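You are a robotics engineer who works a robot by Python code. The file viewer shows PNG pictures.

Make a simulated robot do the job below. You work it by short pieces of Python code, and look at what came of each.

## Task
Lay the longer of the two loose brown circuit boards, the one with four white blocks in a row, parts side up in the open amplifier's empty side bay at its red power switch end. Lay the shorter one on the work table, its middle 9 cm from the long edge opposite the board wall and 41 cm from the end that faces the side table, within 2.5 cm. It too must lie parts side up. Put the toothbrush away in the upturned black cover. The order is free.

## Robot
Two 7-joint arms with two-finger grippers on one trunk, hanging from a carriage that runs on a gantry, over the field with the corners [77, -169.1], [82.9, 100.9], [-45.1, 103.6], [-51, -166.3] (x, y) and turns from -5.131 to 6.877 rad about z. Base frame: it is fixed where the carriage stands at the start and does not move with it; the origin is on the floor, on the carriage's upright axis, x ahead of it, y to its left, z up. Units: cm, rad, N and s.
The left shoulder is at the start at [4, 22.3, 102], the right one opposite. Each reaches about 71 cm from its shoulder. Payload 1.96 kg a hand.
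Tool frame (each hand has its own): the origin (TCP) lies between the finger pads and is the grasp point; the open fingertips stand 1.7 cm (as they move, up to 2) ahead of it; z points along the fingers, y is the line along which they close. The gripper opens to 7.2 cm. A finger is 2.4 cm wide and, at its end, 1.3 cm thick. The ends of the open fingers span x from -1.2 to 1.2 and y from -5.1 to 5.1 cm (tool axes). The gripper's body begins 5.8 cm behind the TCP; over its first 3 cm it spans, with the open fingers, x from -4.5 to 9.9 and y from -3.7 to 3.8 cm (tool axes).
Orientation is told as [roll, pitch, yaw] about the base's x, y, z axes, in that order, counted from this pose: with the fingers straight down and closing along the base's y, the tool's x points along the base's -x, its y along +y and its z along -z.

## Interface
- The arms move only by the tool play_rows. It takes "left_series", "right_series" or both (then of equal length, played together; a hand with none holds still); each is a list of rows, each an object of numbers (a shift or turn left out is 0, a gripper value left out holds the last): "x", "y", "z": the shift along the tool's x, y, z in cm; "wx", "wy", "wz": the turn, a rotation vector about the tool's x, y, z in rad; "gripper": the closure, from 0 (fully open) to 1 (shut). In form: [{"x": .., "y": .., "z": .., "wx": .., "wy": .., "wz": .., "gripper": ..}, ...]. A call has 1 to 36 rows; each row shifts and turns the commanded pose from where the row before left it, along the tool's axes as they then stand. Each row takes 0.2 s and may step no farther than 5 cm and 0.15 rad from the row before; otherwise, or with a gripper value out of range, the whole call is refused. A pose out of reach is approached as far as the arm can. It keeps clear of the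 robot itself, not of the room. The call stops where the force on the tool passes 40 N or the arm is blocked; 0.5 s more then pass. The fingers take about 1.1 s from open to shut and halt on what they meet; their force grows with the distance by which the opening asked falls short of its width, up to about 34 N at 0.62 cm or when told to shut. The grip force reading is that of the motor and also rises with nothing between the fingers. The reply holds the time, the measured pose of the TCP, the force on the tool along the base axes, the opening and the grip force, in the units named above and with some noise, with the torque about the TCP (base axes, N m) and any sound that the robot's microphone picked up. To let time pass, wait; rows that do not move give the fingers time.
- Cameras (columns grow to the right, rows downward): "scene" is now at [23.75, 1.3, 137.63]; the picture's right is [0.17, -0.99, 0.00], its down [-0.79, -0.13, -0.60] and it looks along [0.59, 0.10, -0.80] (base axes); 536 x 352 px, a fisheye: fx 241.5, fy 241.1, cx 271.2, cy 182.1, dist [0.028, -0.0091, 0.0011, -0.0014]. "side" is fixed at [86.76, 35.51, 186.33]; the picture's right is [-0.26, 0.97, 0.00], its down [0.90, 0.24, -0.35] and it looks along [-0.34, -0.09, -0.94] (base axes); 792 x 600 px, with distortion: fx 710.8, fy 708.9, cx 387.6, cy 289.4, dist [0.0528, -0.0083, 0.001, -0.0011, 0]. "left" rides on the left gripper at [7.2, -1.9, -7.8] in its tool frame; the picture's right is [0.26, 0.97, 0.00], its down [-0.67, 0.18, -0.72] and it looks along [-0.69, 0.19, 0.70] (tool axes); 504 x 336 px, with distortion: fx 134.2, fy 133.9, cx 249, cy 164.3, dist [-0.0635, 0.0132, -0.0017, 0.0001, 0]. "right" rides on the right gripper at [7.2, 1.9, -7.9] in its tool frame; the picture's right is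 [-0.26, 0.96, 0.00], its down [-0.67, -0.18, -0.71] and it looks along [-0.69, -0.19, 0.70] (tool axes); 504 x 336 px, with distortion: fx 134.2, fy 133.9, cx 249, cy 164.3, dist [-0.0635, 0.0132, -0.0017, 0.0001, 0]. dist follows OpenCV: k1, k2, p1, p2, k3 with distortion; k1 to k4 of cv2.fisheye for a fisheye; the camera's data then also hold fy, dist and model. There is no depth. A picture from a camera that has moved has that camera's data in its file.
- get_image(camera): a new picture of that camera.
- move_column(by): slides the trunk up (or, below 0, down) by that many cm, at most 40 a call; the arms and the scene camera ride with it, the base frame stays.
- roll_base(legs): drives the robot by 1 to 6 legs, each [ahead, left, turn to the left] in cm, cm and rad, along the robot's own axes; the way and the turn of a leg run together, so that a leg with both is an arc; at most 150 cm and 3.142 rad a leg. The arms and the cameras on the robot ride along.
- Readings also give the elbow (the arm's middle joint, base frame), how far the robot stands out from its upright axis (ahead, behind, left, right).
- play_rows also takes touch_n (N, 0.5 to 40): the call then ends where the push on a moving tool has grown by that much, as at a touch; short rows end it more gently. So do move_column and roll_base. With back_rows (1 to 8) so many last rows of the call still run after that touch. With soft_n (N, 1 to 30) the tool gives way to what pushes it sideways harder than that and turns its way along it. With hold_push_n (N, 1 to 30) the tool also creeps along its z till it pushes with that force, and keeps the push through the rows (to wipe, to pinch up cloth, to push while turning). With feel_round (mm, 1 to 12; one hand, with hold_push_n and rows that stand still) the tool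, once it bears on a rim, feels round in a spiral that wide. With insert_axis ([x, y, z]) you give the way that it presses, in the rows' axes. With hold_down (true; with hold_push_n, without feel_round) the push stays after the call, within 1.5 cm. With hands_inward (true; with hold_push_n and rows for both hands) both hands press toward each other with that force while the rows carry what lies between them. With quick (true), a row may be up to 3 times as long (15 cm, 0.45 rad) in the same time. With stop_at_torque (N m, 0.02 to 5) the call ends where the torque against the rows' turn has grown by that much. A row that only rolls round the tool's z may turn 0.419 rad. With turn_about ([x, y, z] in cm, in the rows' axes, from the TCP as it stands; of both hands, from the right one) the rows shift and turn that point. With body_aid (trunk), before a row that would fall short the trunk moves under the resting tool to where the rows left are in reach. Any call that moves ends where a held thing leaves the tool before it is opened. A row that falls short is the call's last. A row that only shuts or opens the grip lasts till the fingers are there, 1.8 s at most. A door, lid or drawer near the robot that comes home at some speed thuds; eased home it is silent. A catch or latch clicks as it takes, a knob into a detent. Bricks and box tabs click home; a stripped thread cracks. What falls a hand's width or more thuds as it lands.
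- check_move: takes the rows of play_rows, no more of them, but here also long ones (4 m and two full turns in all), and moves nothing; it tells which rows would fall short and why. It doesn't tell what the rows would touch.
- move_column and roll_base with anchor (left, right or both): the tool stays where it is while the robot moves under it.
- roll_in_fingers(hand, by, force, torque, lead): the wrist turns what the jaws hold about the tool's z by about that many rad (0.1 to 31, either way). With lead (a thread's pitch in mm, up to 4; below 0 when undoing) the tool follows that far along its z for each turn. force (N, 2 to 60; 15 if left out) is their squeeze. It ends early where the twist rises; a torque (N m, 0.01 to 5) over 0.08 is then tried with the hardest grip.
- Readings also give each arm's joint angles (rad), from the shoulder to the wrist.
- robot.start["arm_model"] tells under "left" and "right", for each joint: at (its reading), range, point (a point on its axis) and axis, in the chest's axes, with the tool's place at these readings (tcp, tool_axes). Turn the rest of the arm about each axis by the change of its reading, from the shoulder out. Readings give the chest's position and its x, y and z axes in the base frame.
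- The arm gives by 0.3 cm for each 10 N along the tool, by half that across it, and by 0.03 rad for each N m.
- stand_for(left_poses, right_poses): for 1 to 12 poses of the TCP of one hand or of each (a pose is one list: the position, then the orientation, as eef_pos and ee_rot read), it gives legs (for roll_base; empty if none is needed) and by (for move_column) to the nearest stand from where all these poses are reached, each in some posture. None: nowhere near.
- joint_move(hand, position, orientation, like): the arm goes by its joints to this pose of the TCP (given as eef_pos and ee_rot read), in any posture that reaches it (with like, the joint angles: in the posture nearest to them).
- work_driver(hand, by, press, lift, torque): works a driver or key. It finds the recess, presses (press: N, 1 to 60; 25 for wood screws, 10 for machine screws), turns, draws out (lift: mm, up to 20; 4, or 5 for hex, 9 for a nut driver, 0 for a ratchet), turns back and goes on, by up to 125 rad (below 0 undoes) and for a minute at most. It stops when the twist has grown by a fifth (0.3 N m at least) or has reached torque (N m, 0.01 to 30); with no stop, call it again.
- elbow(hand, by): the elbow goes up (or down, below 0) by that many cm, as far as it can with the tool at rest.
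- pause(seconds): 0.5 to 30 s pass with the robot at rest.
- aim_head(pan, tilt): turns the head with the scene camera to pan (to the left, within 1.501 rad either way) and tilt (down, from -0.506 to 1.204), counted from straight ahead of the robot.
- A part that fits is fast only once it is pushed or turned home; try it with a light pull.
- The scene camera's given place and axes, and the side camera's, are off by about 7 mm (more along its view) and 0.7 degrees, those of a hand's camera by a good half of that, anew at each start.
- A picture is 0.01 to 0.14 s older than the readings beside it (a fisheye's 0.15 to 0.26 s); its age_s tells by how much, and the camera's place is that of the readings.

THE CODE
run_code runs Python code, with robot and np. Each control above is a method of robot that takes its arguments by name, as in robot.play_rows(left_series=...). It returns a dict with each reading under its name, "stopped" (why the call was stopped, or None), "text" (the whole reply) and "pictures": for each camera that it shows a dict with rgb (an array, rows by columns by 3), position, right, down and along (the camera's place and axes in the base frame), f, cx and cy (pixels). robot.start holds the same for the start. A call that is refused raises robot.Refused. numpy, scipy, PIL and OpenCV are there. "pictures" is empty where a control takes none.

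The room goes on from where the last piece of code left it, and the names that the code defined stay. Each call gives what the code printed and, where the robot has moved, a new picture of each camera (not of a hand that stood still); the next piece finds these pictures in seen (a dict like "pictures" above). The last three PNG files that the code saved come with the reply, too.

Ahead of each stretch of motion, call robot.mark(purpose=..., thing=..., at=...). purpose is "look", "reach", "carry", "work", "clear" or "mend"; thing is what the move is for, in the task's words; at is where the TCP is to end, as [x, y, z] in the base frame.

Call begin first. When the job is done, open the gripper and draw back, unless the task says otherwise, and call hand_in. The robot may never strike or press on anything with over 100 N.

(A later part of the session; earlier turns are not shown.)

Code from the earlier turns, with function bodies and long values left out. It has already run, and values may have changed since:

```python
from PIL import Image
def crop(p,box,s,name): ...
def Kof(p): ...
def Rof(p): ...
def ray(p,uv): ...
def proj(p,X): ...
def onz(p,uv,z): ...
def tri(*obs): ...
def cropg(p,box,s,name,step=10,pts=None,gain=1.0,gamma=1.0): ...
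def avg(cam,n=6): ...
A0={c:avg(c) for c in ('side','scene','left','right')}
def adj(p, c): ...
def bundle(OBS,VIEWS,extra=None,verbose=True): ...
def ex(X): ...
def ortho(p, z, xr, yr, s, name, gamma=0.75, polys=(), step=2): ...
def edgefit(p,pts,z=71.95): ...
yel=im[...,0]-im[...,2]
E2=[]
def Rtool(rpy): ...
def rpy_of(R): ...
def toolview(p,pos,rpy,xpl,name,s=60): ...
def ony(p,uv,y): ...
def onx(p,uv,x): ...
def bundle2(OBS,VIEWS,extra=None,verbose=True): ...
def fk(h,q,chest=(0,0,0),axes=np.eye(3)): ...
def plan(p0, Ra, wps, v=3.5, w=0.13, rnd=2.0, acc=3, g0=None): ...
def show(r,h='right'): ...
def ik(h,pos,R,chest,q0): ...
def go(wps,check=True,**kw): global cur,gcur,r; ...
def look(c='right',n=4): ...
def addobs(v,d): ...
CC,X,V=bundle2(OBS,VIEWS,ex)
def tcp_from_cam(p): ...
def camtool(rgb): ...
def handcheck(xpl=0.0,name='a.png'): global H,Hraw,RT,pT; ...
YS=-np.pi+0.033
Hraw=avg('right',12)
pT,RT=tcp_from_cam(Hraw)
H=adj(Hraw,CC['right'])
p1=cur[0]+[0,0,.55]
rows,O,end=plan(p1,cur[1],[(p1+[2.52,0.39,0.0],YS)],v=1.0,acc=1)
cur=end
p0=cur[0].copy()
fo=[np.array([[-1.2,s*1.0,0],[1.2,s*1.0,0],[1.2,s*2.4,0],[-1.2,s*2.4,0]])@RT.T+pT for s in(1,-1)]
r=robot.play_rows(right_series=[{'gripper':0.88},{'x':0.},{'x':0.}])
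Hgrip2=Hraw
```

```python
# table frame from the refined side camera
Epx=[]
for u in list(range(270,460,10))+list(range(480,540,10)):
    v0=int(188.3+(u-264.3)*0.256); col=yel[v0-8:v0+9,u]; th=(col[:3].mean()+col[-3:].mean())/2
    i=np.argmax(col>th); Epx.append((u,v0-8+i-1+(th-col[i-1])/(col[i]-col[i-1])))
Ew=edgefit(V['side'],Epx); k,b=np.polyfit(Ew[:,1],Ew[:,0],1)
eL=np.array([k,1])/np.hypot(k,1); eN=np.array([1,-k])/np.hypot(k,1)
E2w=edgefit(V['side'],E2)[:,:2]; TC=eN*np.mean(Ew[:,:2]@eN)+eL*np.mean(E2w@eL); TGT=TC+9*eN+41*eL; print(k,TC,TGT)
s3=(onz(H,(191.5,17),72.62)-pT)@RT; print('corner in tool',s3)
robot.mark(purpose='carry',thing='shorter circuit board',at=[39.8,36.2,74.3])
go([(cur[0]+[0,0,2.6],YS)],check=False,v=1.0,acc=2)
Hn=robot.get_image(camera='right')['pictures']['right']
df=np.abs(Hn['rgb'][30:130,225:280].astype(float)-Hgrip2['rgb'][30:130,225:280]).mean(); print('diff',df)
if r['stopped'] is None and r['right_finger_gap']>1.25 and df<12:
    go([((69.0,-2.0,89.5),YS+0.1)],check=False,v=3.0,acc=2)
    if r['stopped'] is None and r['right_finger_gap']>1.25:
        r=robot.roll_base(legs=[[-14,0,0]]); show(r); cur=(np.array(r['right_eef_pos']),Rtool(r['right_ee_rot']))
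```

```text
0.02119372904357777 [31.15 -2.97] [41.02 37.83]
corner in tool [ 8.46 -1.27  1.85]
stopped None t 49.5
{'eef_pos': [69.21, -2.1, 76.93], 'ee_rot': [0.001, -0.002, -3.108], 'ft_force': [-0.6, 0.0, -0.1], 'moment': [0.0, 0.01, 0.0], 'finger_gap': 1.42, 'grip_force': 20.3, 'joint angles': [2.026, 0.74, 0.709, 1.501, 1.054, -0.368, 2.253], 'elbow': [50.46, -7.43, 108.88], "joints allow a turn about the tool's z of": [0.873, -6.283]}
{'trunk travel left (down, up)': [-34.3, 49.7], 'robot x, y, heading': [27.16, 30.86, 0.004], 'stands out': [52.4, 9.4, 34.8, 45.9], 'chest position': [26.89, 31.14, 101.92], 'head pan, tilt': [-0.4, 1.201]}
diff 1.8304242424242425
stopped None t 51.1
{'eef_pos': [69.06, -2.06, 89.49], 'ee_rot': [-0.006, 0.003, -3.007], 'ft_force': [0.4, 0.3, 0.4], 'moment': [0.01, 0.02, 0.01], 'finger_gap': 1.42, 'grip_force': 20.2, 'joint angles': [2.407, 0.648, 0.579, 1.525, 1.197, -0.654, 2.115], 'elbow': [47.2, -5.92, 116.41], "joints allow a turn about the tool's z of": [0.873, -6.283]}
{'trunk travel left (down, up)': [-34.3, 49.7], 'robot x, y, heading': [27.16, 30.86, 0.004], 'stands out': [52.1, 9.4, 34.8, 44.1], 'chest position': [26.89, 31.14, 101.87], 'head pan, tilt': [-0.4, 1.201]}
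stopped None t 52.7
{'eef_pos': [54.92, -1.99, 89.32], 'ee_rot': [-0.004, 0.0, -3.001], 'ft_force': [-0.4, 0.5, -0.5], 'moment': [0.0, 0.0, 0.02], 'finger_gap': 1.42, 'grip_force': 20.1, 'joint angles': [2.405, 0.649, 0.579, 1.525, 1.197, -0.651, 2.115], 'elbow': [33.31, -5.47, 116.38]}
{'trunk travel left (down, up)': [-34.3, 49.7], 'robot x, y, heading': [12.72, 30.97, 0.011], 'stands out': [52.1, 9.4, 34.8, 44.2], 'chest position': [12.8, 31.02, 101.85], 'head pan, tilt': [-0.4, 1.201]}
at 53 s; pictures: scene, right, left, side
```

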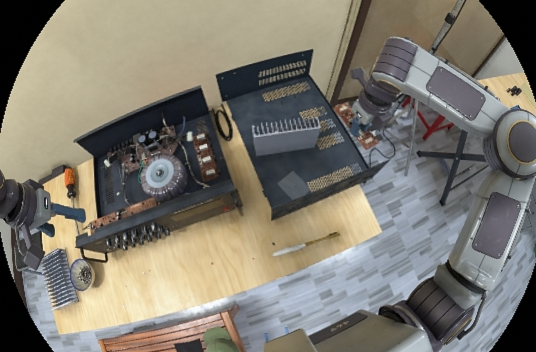

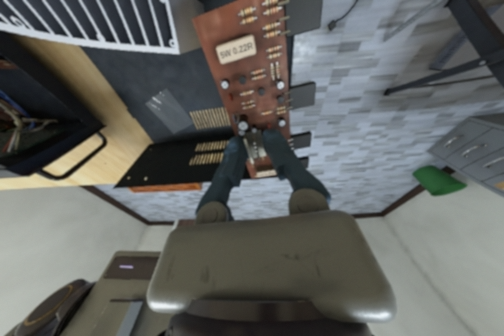

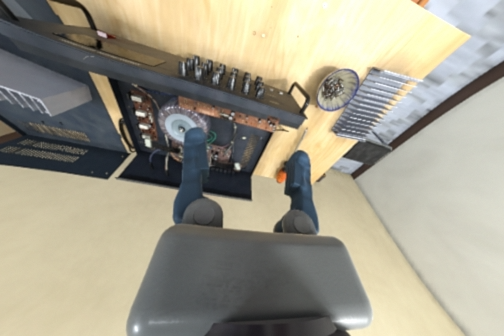

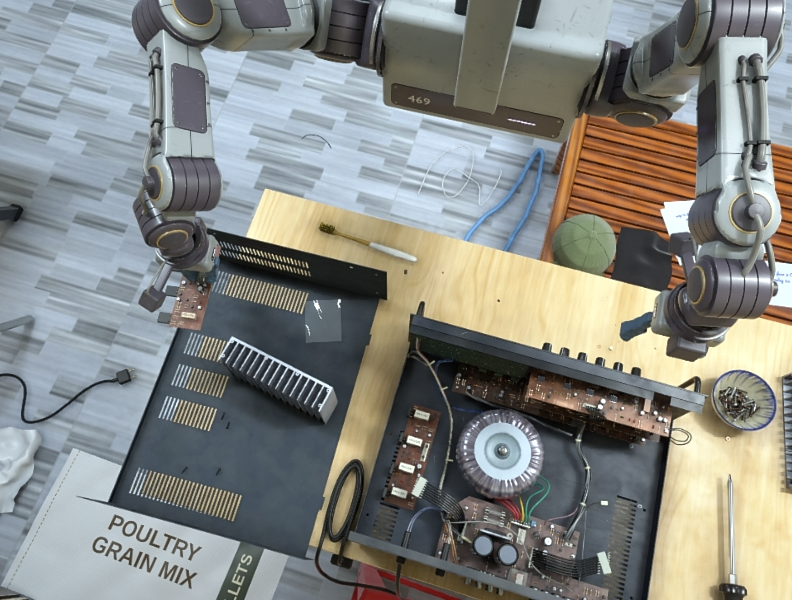

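```python
robot.mark(purpose='carry',thing='shorter circuit board',at=[39.8,36.25,74.3])
YP=-1.564
W=[((40.3,20,89.3),-1.72),((39.8,35.5,81),YP),((39.8,36.25,75.5),YP)]
rows,O,end=plan(cur[0],cur[1],W,v=3.0,w=0.12,rnd=2); c=robot.check_move(right_series=rows); print(len(rows),c['text'])
if 'every row is in reach' in c['text']:
    go(W,check=False,v=3.0,w=0.12,rnd=2)
    if r['stopped'] is None:
        go([((39.8,36.25,73.9),YP)],check=False,v=0.2,acc=0,touch_n=3,tail=1)
    handcheck()
    Sc=adj(avg('scene',4),CC['scene']); Sd=adj(avg('side',4),CC['side'])
    tg=[[TGT+2.5*np.array([np.cos(a),np.sin(a)]) for a in np.linspace(0,6.28,24)]]
    ortho(Sd,72.5,(28,54),(5,50),26,'b.png',gamma=1,polys=tg)
    ortho(H,72.5,(28,54),(5,50),26,'c.png',gamma=1,polys=tg)
```

```text
21 every row is in reach
stopped None t 57.4
{'eef_pos': [40.0, 36.44, 75.64], 'ee_rot': [0.005, 0.002, -1.563], 'ft_force': [-0.3, 0.3, -0.7], 'moment': [-0.02, 0.0, 0.0], 'finger_gap': 1.42, 'grip_force': 19.8, 'joint angles': [2.072, -0.307, 1.012, 1.78, 0.785, -0.325, 2.084], 'elbow': [38.52, 19.15, 112.35], "joints allow a turn about the tool's z of": [1.047, -1.222]}
{'trunk travel left (down, up)': [-34.3, 49.7], 'robot x, y, heading': [12.68, 30.97, 0.011], 'stands out': [44.6, 9.4, 34.8, 28.7], 'chest position': [12.82, 31.01, 101.9], 'head pan, tilt': [-0.4, 1.201]}
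stopped stopped in row 10 (right hand): the force on the tool changed by as much as was asked; the commanded pose now lies on the row's line, as far along as the tool got t 59.8
{'eef_pos': [39.97, 36.3, 74.3], 'ee_rot': [0.005, 0.0, -1.563], 'ft_force': [-0.5, 0.8, 0.3], 'moment': [-0.07, 0.02, -0.01], 'finger_gap': 1.42, 'grip_force': 20.3, 'joint angles': [2.035, -0.323, 0.983, 1.766, 0.775, -0.297, 2.08], 'elbow': [38.99, 19.28, 111.38], "joints allow a turn about the tool's z of": [1.047, -5.061]}
{'trunk travel left (down, up)': [-34.3, 49.7], 'robot x, y, heading': [12.68, 30.97, 0.011], 'stands out': [44.6, 9.4, 34.8, 28.7], 'chest position': [12.82, 31.02, 101.89], 'head pan, tilt': [-0.4, 1.201], 'stopped in row 10 (right hand)': "the force on the tool changed by as much as was asked; the commanded pose now lies on the row's line, as far along as the tool got"}
[39.98 36.11 74.4 ] [ 0.01 -0.   -1.56]
at 60 s; pictures: scene, right, side, a.png, b.png, c.png
```

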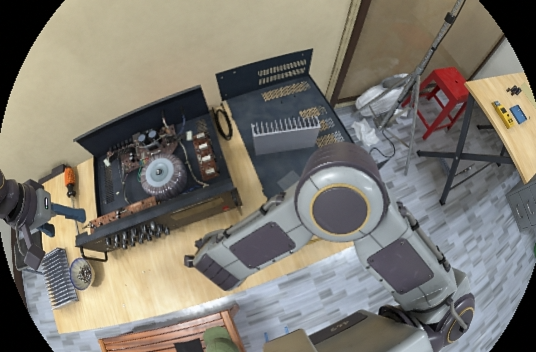

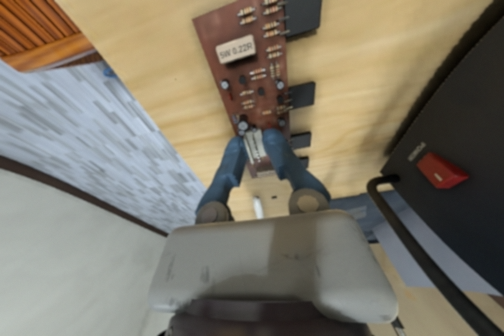

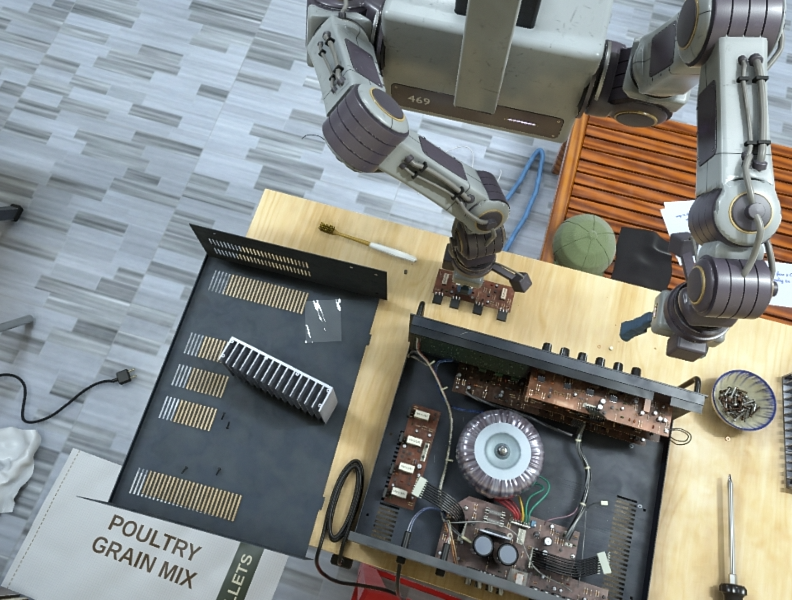

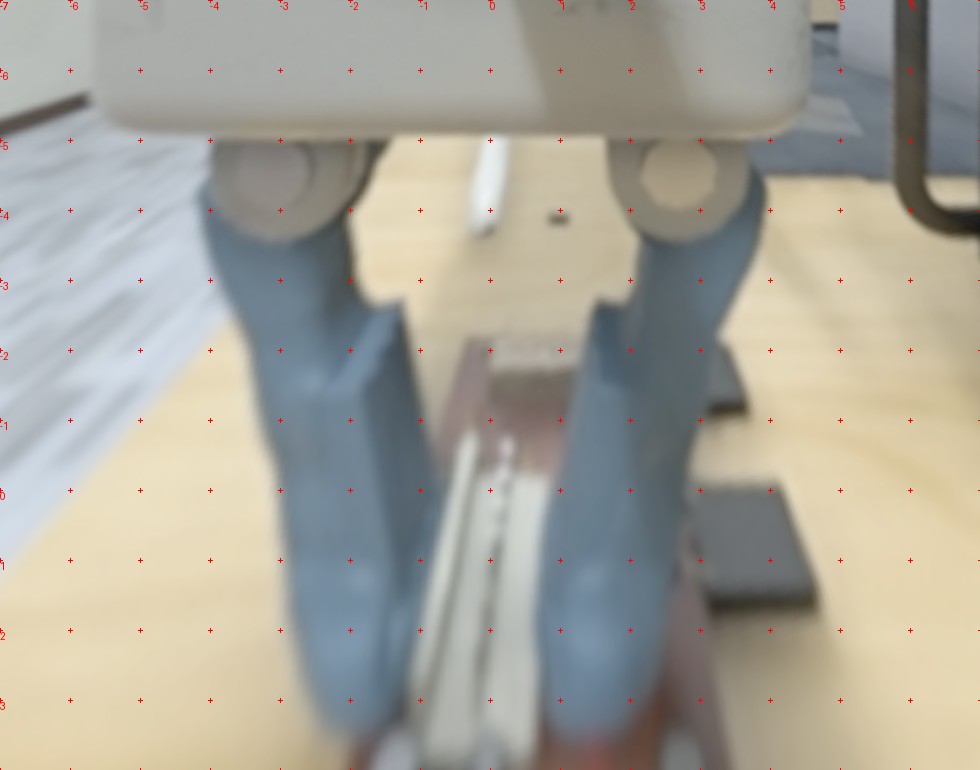

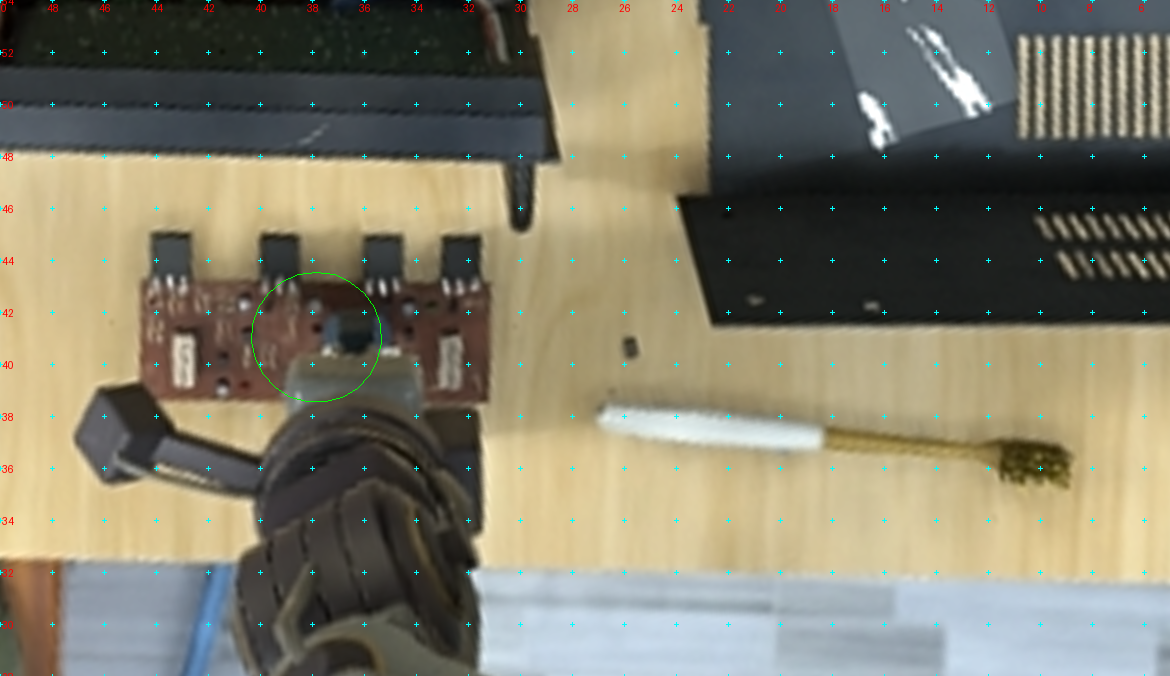

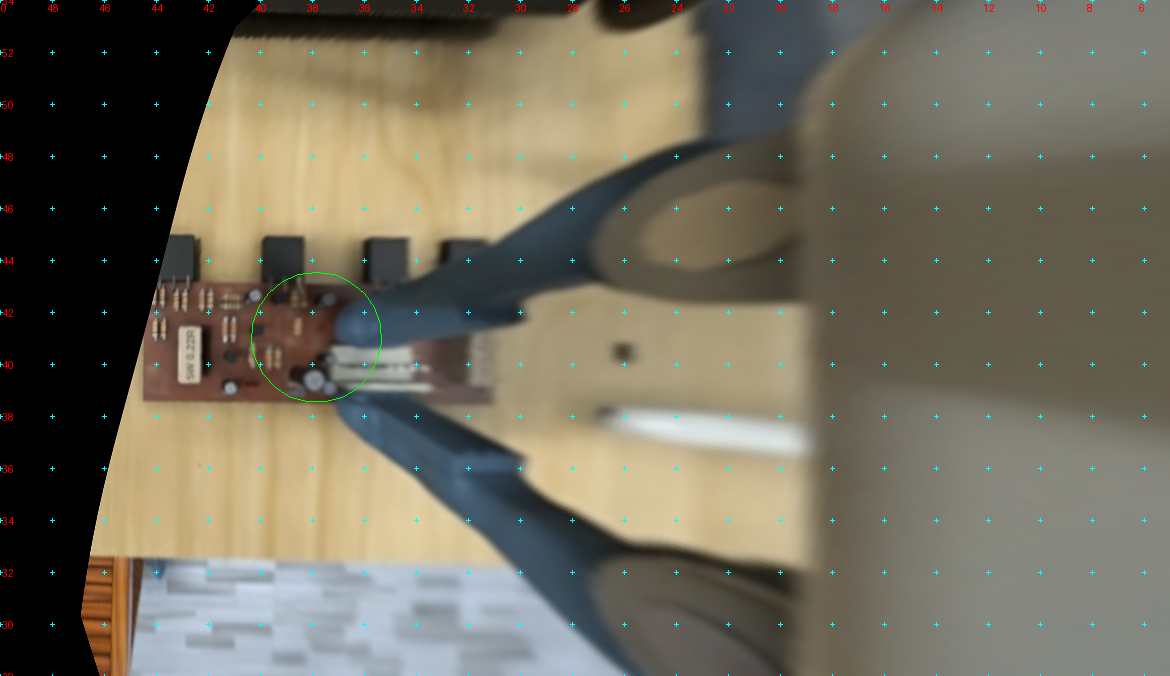

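```python
cur=(np.array([39.9,36.25,74.33]),Rtool([0,0,YP])); YT=-1.659
W=[((39.8,35.8,79),YP,0.72),((37.6,23,79.5),YT,0.58),((37.38,21.5,76.3),YT,0.58)]
rows,O,end=plan(cur[0],cur[1],W+[((37.38,21.5,73.8),YT,.58)],g0=.74); c=robot.check_move(right_series=rows); print(c['text'])
robot.mark(purpose='clear',thing='shorter circuit board',at=[39.9,36.25,77.3])
rows,O,end=plan(cur[0],cur[1],[((39.9,36.25,77.3),YP)],v=1.5,acc=2)
r=robot.play_rows(right_series=[{'gripper':0.73}]+rows); gcur=.73; cur=end; show(r)
if r['stopped'] is None and r['right_finger_gap']>1.7 and 'every row is in reach' in c['text']:
    robot.mark(purpose='reach',thing='toothbrush',at=[37.38,21.5,74.0])
    go([((39.4,33.5,79),YP,0.70),((37.6,23,79),YT,0.58),((37.38,21.5,76.3),YT,0.58)],check=False,v=3,acc=2,rnd=1.5,tail=2)
    handcheck()
    fo=[np.array([[-1.2,s*1.5,0],[1.2,s*1.5,0],[1.2,s*2.9,0],[-1.2,s*2.9,0]])@RT.T+pT for s in(1,-1)]
    ortho(H,72.55,(30,46),(6,34),42,'b.png',gamma=1.3,step=1,polys=fo)
```

```text
every row is in reach
stopped None t 61.5
{'eef_pos': [40.1, 36.37, 77.43], 'ee_rot': [0.008, 0.0, -1.562], 'ft_force': [0.9, 0.0, 0.2], 'moment': [0.02, 0.03, 0.0], 'finger_gap': 2.0, 'grip_force': 0.1, 'joint angles': [2.117, -0.283, 1.049, 1.798, 0.803, -0.365, 2.086], 'elbow': [38.57, 18.43, 113.61], "joints allow a turn about the tool's z of": [1.047, -1.396]}
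{'trunk travel left (down, up)': [-34.3, 49.7], 'robot x, y, heading': [12.68, 30.97, 0.011], 'stands out': [44.6, 9.4, 34.8, 28.6], 'chest position': [12.82, 31.02, 101.9], 'head pan, tilt': [-0.4, 1.201]}
stopped None t 63.5
{'eef_pos': [37.33, 21.4, 76.21], 'ee_rot': [0.0, -0.001, -1.656], 'ft_force': [0.3, 0.0, 0.4], 'mean force': [0.37, 0.24, -1.02], 'moment': [0.01, 0.01, 0.01], 'finger_gap': 2.99, 'grip_force': 0.0, 'joint angles': [2.155, 0.166, 0.869, 2.347, 0.771, -0.059, 2.089], 'elbow': [40.04, 6.86, 115.05], "joints allow a turn about the tool's z of": [0.873, -5.061]}
{'trunk travel left (down, up)': [-34.3, 49.7], 'robot x, y, heading': [12.68, 30.97, 0.011], 'stands out': [44.6, 9.4, 34.8, 31.9], 'chest position': [12.82, 31.01, 101.9], 'head pan, tilt': [-0.4, 1.201]}
[37.52 21.18 76.21] [ 0.   -0.   -1.66]
at 64 s; pictures: scene, right, side, a.png, b.png
```

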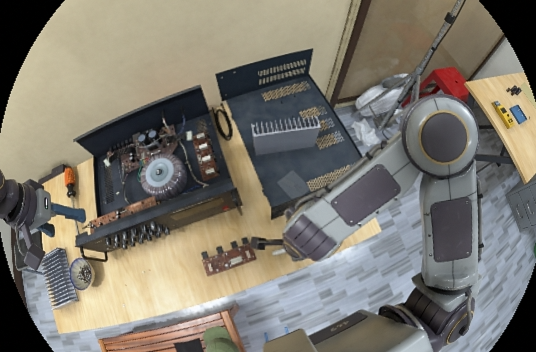

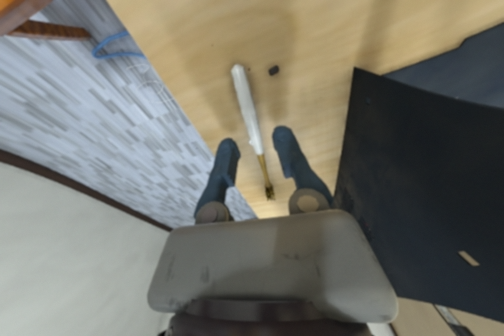

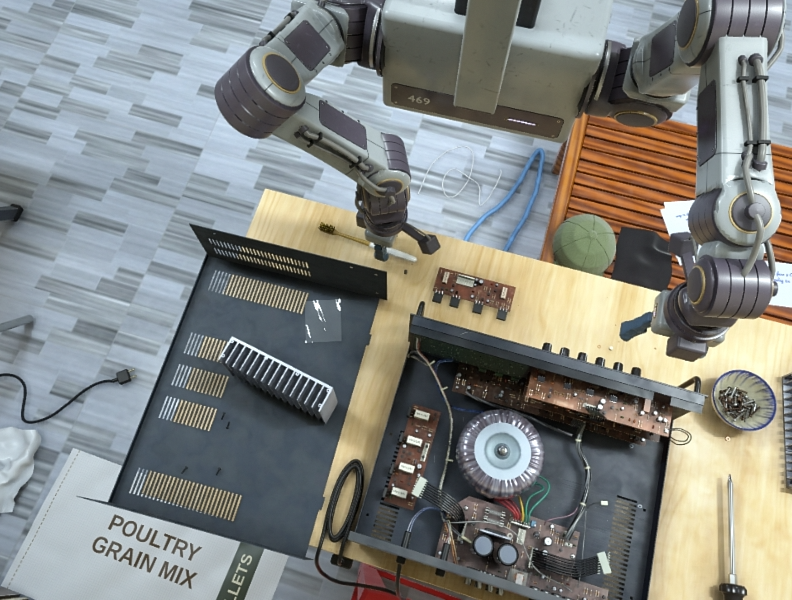

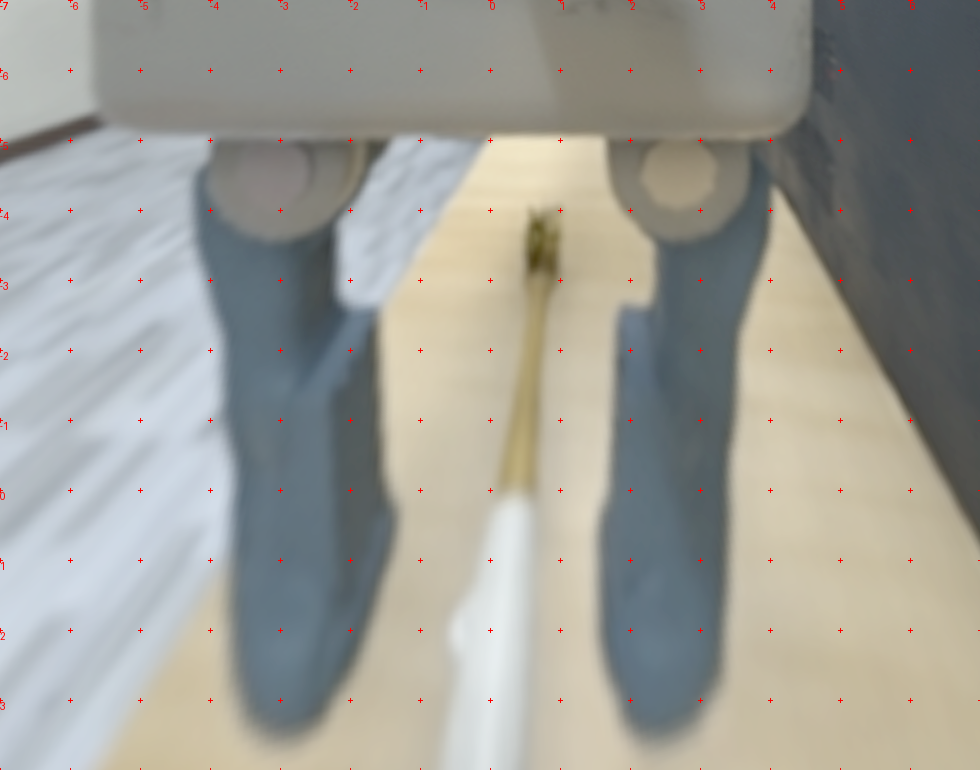

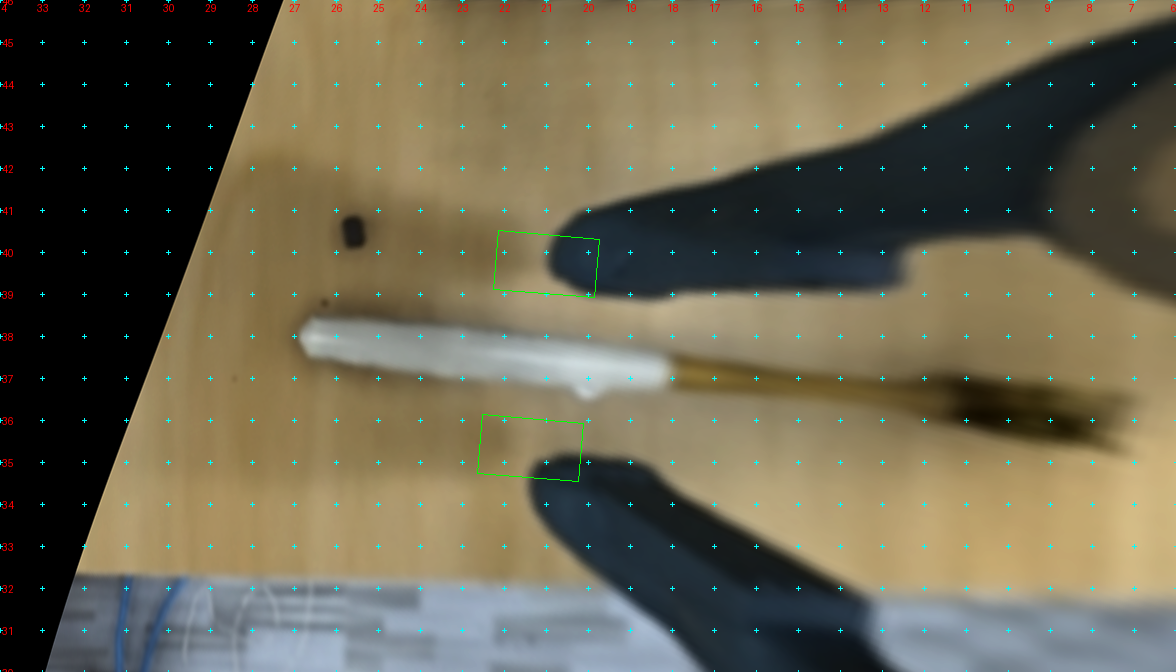

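```python
go([((37.42,22.0,74.8),YT,0.72),((37.42,22.0,73.6),YT,0.72)],check=False,v=0.25,acc=0,rnd=.2,touch_n=3,tail=1)
handcheck(name='b.png')
if r['right_eef_pos'][2]<74.25:
    r=robot.play_rows(right_series=[{'z':0.18},{'gripper':0.91},{'x':0.},{'x':0.}]); gcur=.91; cur=(cur[0]-[0,0,.18],cur[1]); show(r)
    handcheck(); Hgrip3=Hraw
```

```text
stopped stopped in row 13 (right hand): the force on the tool changed by as much as was asked; the commanded pose now lies on the row's line, as far along as the tool got t 66.6
{'eef_pos': [37.6, 22.07, 74.0], 'ee_rot': [0.004, -0.002, -1.656], 'ft_force': [0.5, -0.1, 0.3], 'moment': [0.02, 0.04, -0.01], 'finger_gap': 2.01, 'grip_force': 0.1, 'joint angles': [2.079, 0.11, 0.836, 2.293, 0.757, 0.0, 2.086], 'elbow': [40.72, 8.37, 113.34], "joints allow a turn about the tool's z of": [0.873, -5.061]}
{'trunk travel left (down, up)': [-34.3, 49.7], 'robot x, y, heading': [12.68, 30.97, 0.011], 'stands out': [44.6, 9.4, 34.8, 30.4], 'chest position': [12.82, 31.01, 101.89], 'head pan, tilt': [-0.4, 1.201], 'stopped in row 13 (right hand)': "the force on the tool changed by as much as was asked; the commanded pose now lies on the row's line, as far along as the tool got"}
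[37.54 21.93 74.02] [ 0.   -0.   -1.66]
stopped None t 68.1
{'eef_pos': [37.54, 22.08, 73.89], 'ee_rot': [-0.003, -0.001, -1.656], 'ft_force': [-2.4, 0.5, 7.1], 'mean force': [-2.01, 0.41, 7.99], 'moment': [0.01, -0.01, -0.01], 'finger_gap': 1.17, 'grip_force': 19.1, 'joint angles': [2.075, 0.112, 0.834, 2.292, 0.754, -0.002, 2.08], 'elbow': [40.67, 8.04, 112.74], "joints allow a turn about the tool's z of": [0.873, -5.061]}
{'trunk travel left (down, up)': [-34.3, 49.7], 'robot x, y, heading': [12.68, 30.97, 0.011], 'stands out': [44.6, 9.4, 34.8, 30.5], 'chest position': [12.79, 31.02, 101.9], 'head pan, tilt': [-0.4, 1.201]}
[37.65 21.79 73.8 ] [-0.   -0.   -1.66]
at 68 s; pictures: scene, right, side, b.png, a.png
```

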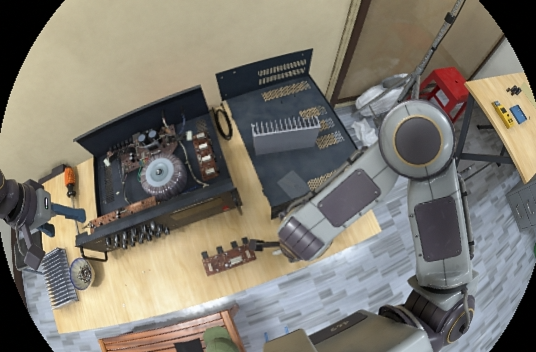

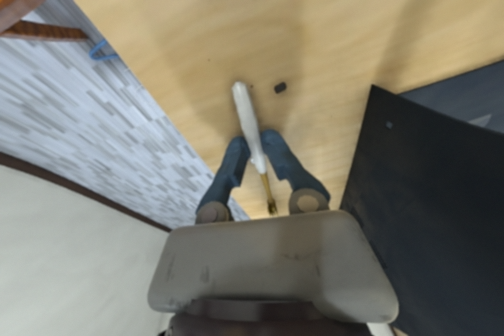

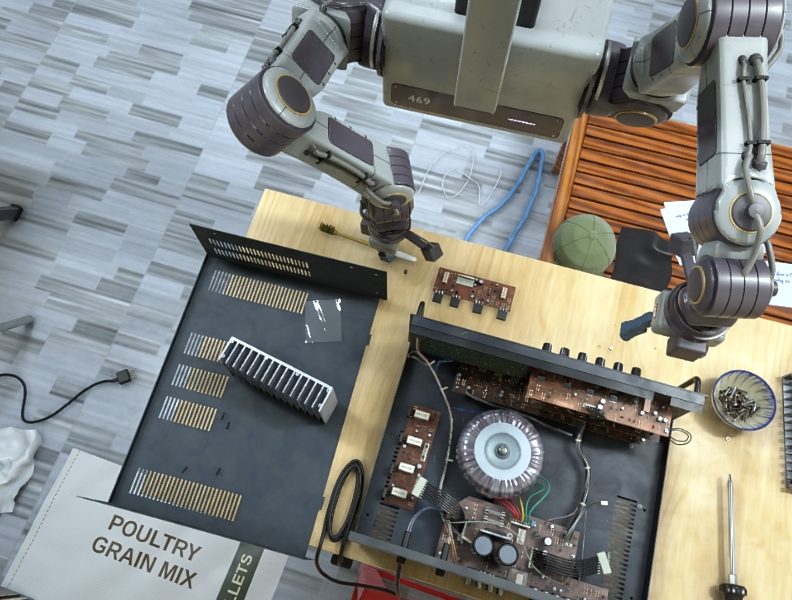

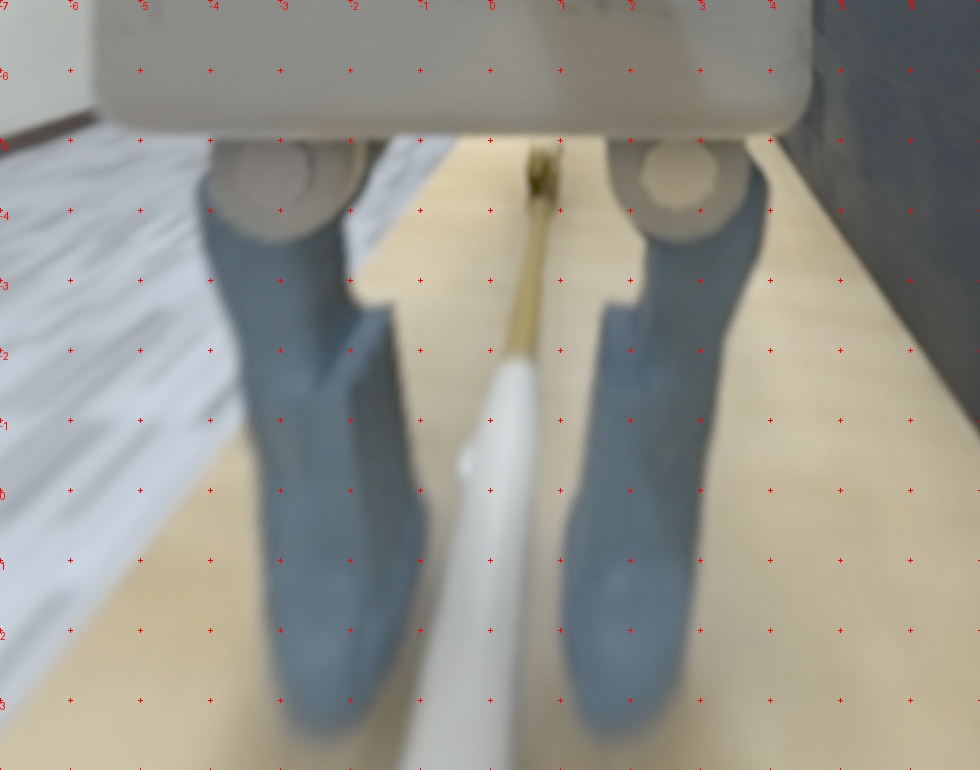

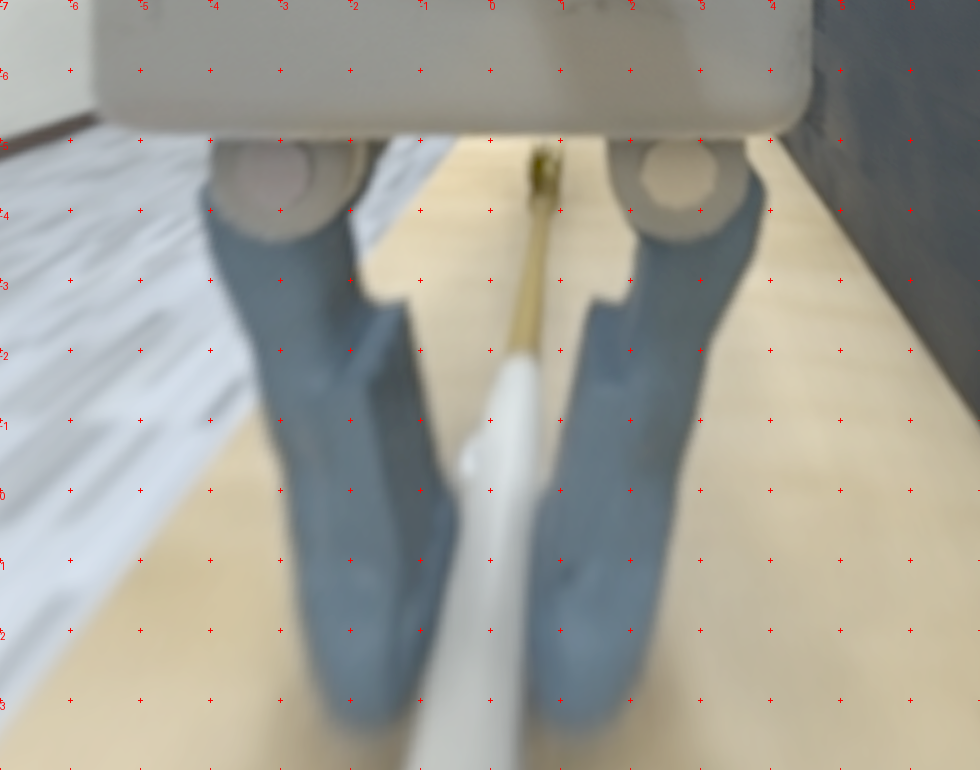

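```python
robot.mark(purpose='carry',thing='toothbrush',at=[57.9,10,74.1])
YC=-np.pi/2-0.2
cur=(np.array([37.5,22.0,73.7]),Rtool([0,0,-1.657]))
W=[((39.5,20.5,89.5),-1.67),((57,10.6,89.5),YC),((57.9,10,85),YC),((57.9,10,78.2),YC)]
rows,O,end=plan(cur[0],cur[1],[((37.5,22,76.3),-1.657)]+W,v=3,rnd=2); c=robot.check_move(right_series=rows); print(c['text'])
if 'every row is in reach' in c['text']:
    go([((37.5,22,76.3),-1.657)],check=False,v=1.0,acc=2)
    Hn=robot.get_image(camera='right')['pictures']['right']
    m=lambda a:(a[75:130,225:265,2]>190)
    a,b=m(Hn['rgb']),m(Hgrip3['rgb']); iou=(a&b).sum()/max(1,(a|b).sum()); print('iou',iou,a.sum(),b.sum())
    if r['stopped'] is None and r['right_finger_gap']>1.0 and iou>0.55:
        print(go(W,check=False,v=3,rnd=2,acc=2,tail=1)[:,:3])
    handcheck()
    print('heat sink in tool',(X['hs_nt-']-pT)@RT,(X['hs_nt+']-pT)@RT)
    cropg(H,(130,0,504,260),3.4,'b.png',20,gamma=.7,pts=proj(H,[X['hs_nt-']*(1-t)+X['hs_nt+']*t for t in np.linspace(0,.8,9)]))
```

```text
every row is in reach
stopped None t 69.5
{'eef_pos': [37.54, 22.14, 76.47], 'ee_rot': [-0.001, -0.001, -1.656], 'ft_force': [-1.2, 0.1, 0.5], 'moment': [-0.02, -0.01, -0.01], 'finger_gap': 1.17, 'grip_force': 18.5, 'joint angles': [2.159, 0.143, 0.881, 2.332, 0.768, -0.077, 2.105], 'elbow': [39.58, 7.55, 115.23], "joints allow a turn about the tool's z of": [0.873, -5.236]}
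{'trunk travel left (down, up)': [-34.3, 49.7], 'robot x, y, heading': [12.68, 30.97, 0.011], 'stands out': [44.6, 9.4, 34.8, 31.3], 'chest position': [12.82, 31.02, 101.9], 'head pan, tilt': [-0.4, 1.201]}
iou 0.6774193548387096 31 21
stopped None t 73.2
{'eef_pos': [57.9, 10.13, 78.29], 'ee_rot': [0.002, -0.008, -1.768], 'ft_force': [-0.8, -0.6, -0.1], 'moment': [0.03, 0.01, -0.01], 'finger_gap': 1.17, 'grip_force': 19.1, 'joint angles': [2.105, 0.319, 0.565, 1.525, 0.775, -0.532, 1.37], 'elbow': [39.86, 2.17, 112.78], "joints allow a turn about the tool's z of": [1.92, -5.236]}
{'trunk travel left (down, up)': [-34.3, 49.7], 'robot x, y, heading': [12.68, 30.97, 0.011], 'stands out': [50.6, 9.4, 34.8, 36.1], 'chest position': [12.82, 31.02, 101.9], 'head pan, tilt': [-0.4, 1.201]}
[[37.68 21.87 77.47]
 [38.03 21.6  79.82]
 [38.48 21.27 82.75]
 [38.94 20.92 85.68]
 [39.83 20.34 88.44]
 [42.19 18.98 89.45]
 [44.79 17.51 89.5 ]
 [47.38 16.04 89.5 ]
 [49.98 14.57 89.5 ]
 [52.58 13.1  89.5 ]
 [55.17 11.63 89.33]
 [57.16 10.47 87.65]
 [57.76 10.09 84.76]
 [57.89 10.01 81.78]
 [57.9  10.   79.39]
 [57.9  10.   78.2 ]]
[57.89  9.84 78.49] [ 0.   -0.01 -1.77]
heat sink in tool [-5.02  4.99 -4.2 ] [12.34  5.25 -4.19]
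at 73 s; pictures: scene, right, side, a.png, b.png
```

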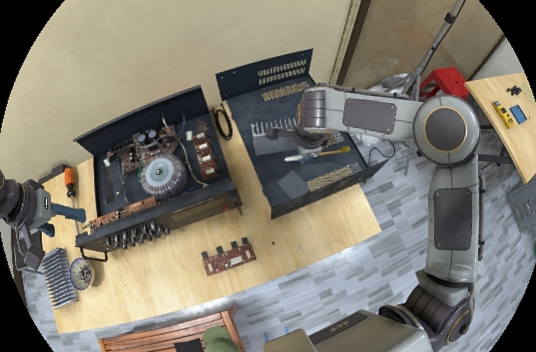

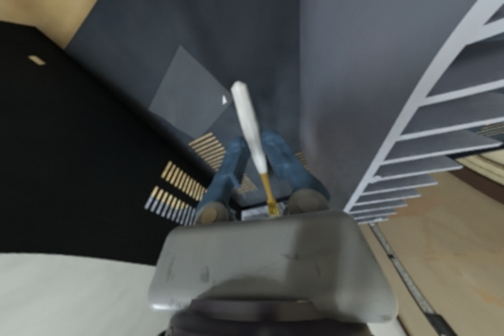

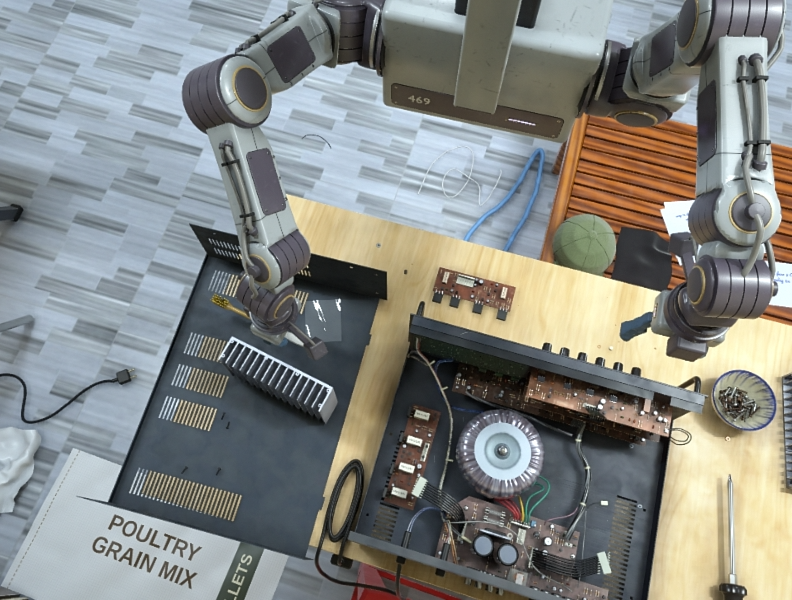

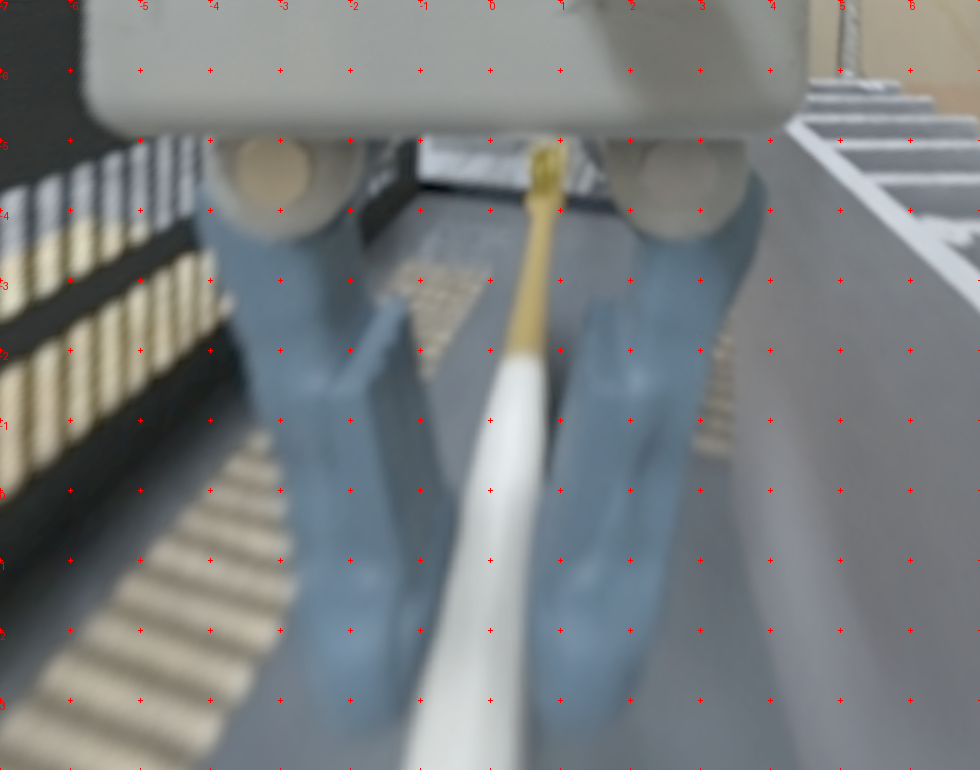

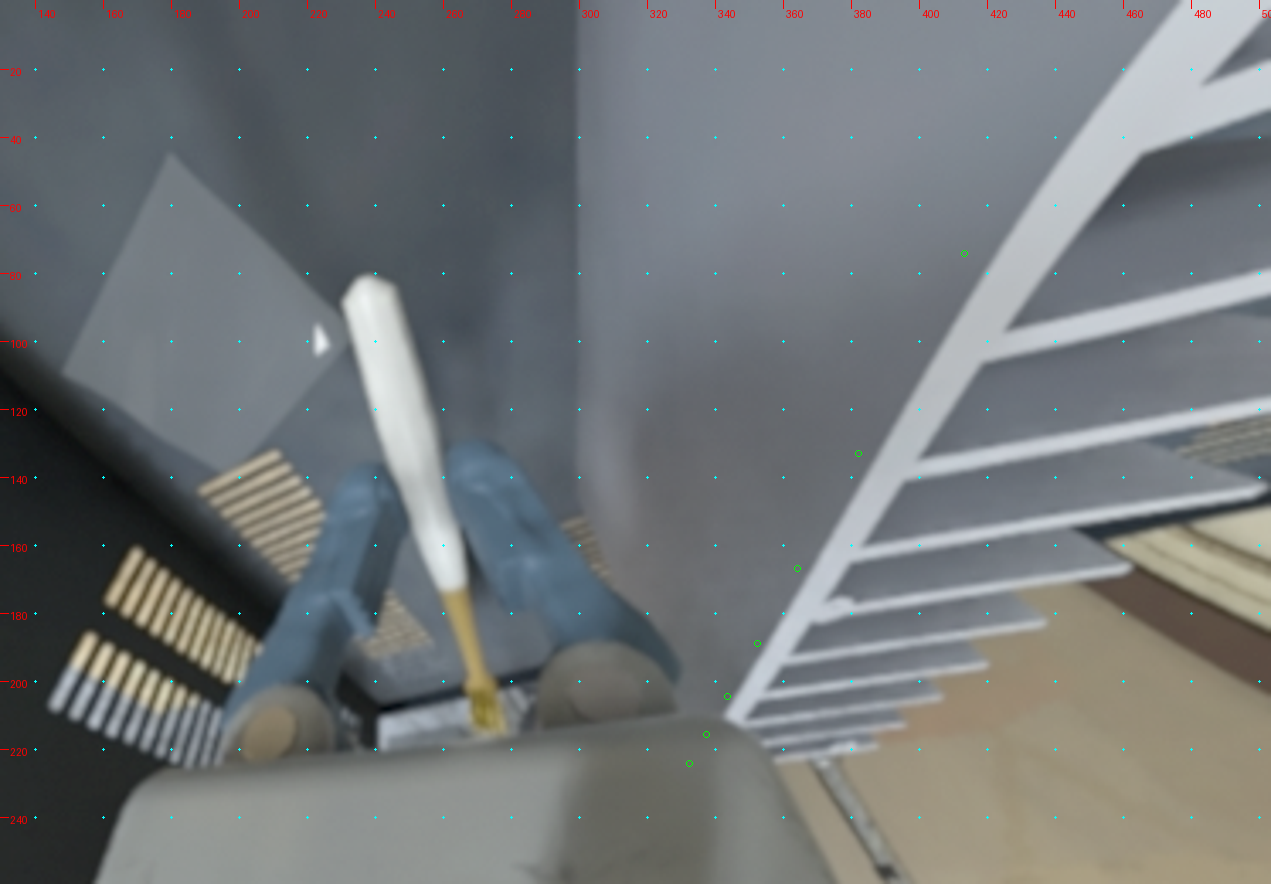

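```python
rows=[{'z':0.5}]*6+[{'z':0.3}]*2+[{'z':0.18}]*5+[{'x':0.}]
r=robot.play_rows(right_series=rows,touch_n=3); show(r)
if r['right_eef_pos'][2]<74.45:
    cur=(np.array([57.9,10,r['right_eef_pos'][2]]),Rtool([0,0,YC]))
    robot.mark(purpose='clear',thing='toothbrush',at=[54,8,96])
    rows,O,end=plan(cur[0],cur[1],[((57.8,10,79),YC,0.66),((57.4,10,87),YC,0.5),((54,8,96),YC,0.0)],v=3,acc=3,rnd=1.5,g0=0.68)
    rows=[{'z':-0.1,'gripper':0.8},{'gripper':0.68}]+rows+[{'x':0.}]*2
    c=robot.check_move(right_series=rows); print(c['text'])
    r=robot.play_rows(right_series=rows); show(r); gcur=0; cur=end
Sc=adj(avg('scene',4),CC['scene']); Sd=adj(avg('side',6),CC['side'])
ortho(Sd,72.5,(28,92),(-10,52),19,'a.png',gamma=.8,polys=tg)
dif=np.abs(Sd['rgb'].astype(float)-A0['side']['rgb']).max(2); Image.fromarray(np.clip(dif*3,0,255).astype(np.uint8)).resize((1188,900)).save('b.png')
cropg(Sd,(420,250,540,335),10,'c.png',10)
```

```text
stopped stopped in row 14 (right hand): the force on the tool changed by as much as was asked; the commanded pose now lies on the row's line, as far along as the tool got t 76.5
{'eef_pos': [57.98, 9.92, 74.05], 'ee_rot': [0.004, -0.008, -1.768], 'ft_force': [0.3, -0.8, 0.7], 'moment': [0.03, -0.03, -0.01], 'finger_gap': 1.17, 'grip_force': 19.0, 'joint angles': [1.988, 0.307, 0.553, 1.477, 0.721, -0.463, 1.375], 'elbow': [41.14, 2.52, 109.97], "joints allow a turn about the tool's z of": [1.92, -5.236]}
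{'trunk travel left (down, up)': [-34.3, 49.7], 'robot x, y, heading': [12.68, 30.97, 0.011], 'stands out': [50.6, 9.4, 34.8, 35.7], 'chest position': [12.82, 31.01, 101.89], 'head pan, tilt': [-0.4, 1.201], 'stopped in row 14 (right hand)': "the force on the tool changed by as much as was asked; the commanded pose now lies on the row's line, as far along as the tool got"}
every row is in reach
stopped None t 79.9
{'eef_pos': [53.91, 7.91, 96.21], 'ee_rot': [0.006, -0.007, -1.768], 'ft_force': [0.6, 0.2, 0.0], 'mean force': [0.01, 0.05, 0.63], 'moment': [-0.01, -0.03, 0.0], 'finger_gap': 7.19, 'grip_force': 0.0, 'joint angles': [2.616, 0.361, 0.545, 1.648, 1.009, -0.897, 1.239], 'elbow': [31.85, 1.27, 122.13], "joints allow a turn about the tool's z of": [1.92, -5.061]}
{'trunk travel left (down, up)': [-34.3, 49.7], 'robot x, y, heading': [12.68, 30.97, 0.011], 'stands out': [46.6, 9.4, 34.8, 37.2], 'chest position': [12.81, 31.0, 101.9], 'head pan, tilt': [-0.4, 1.201]}
at 80 s; pictures: scene, right, side, a.png, b.png, c.png
```

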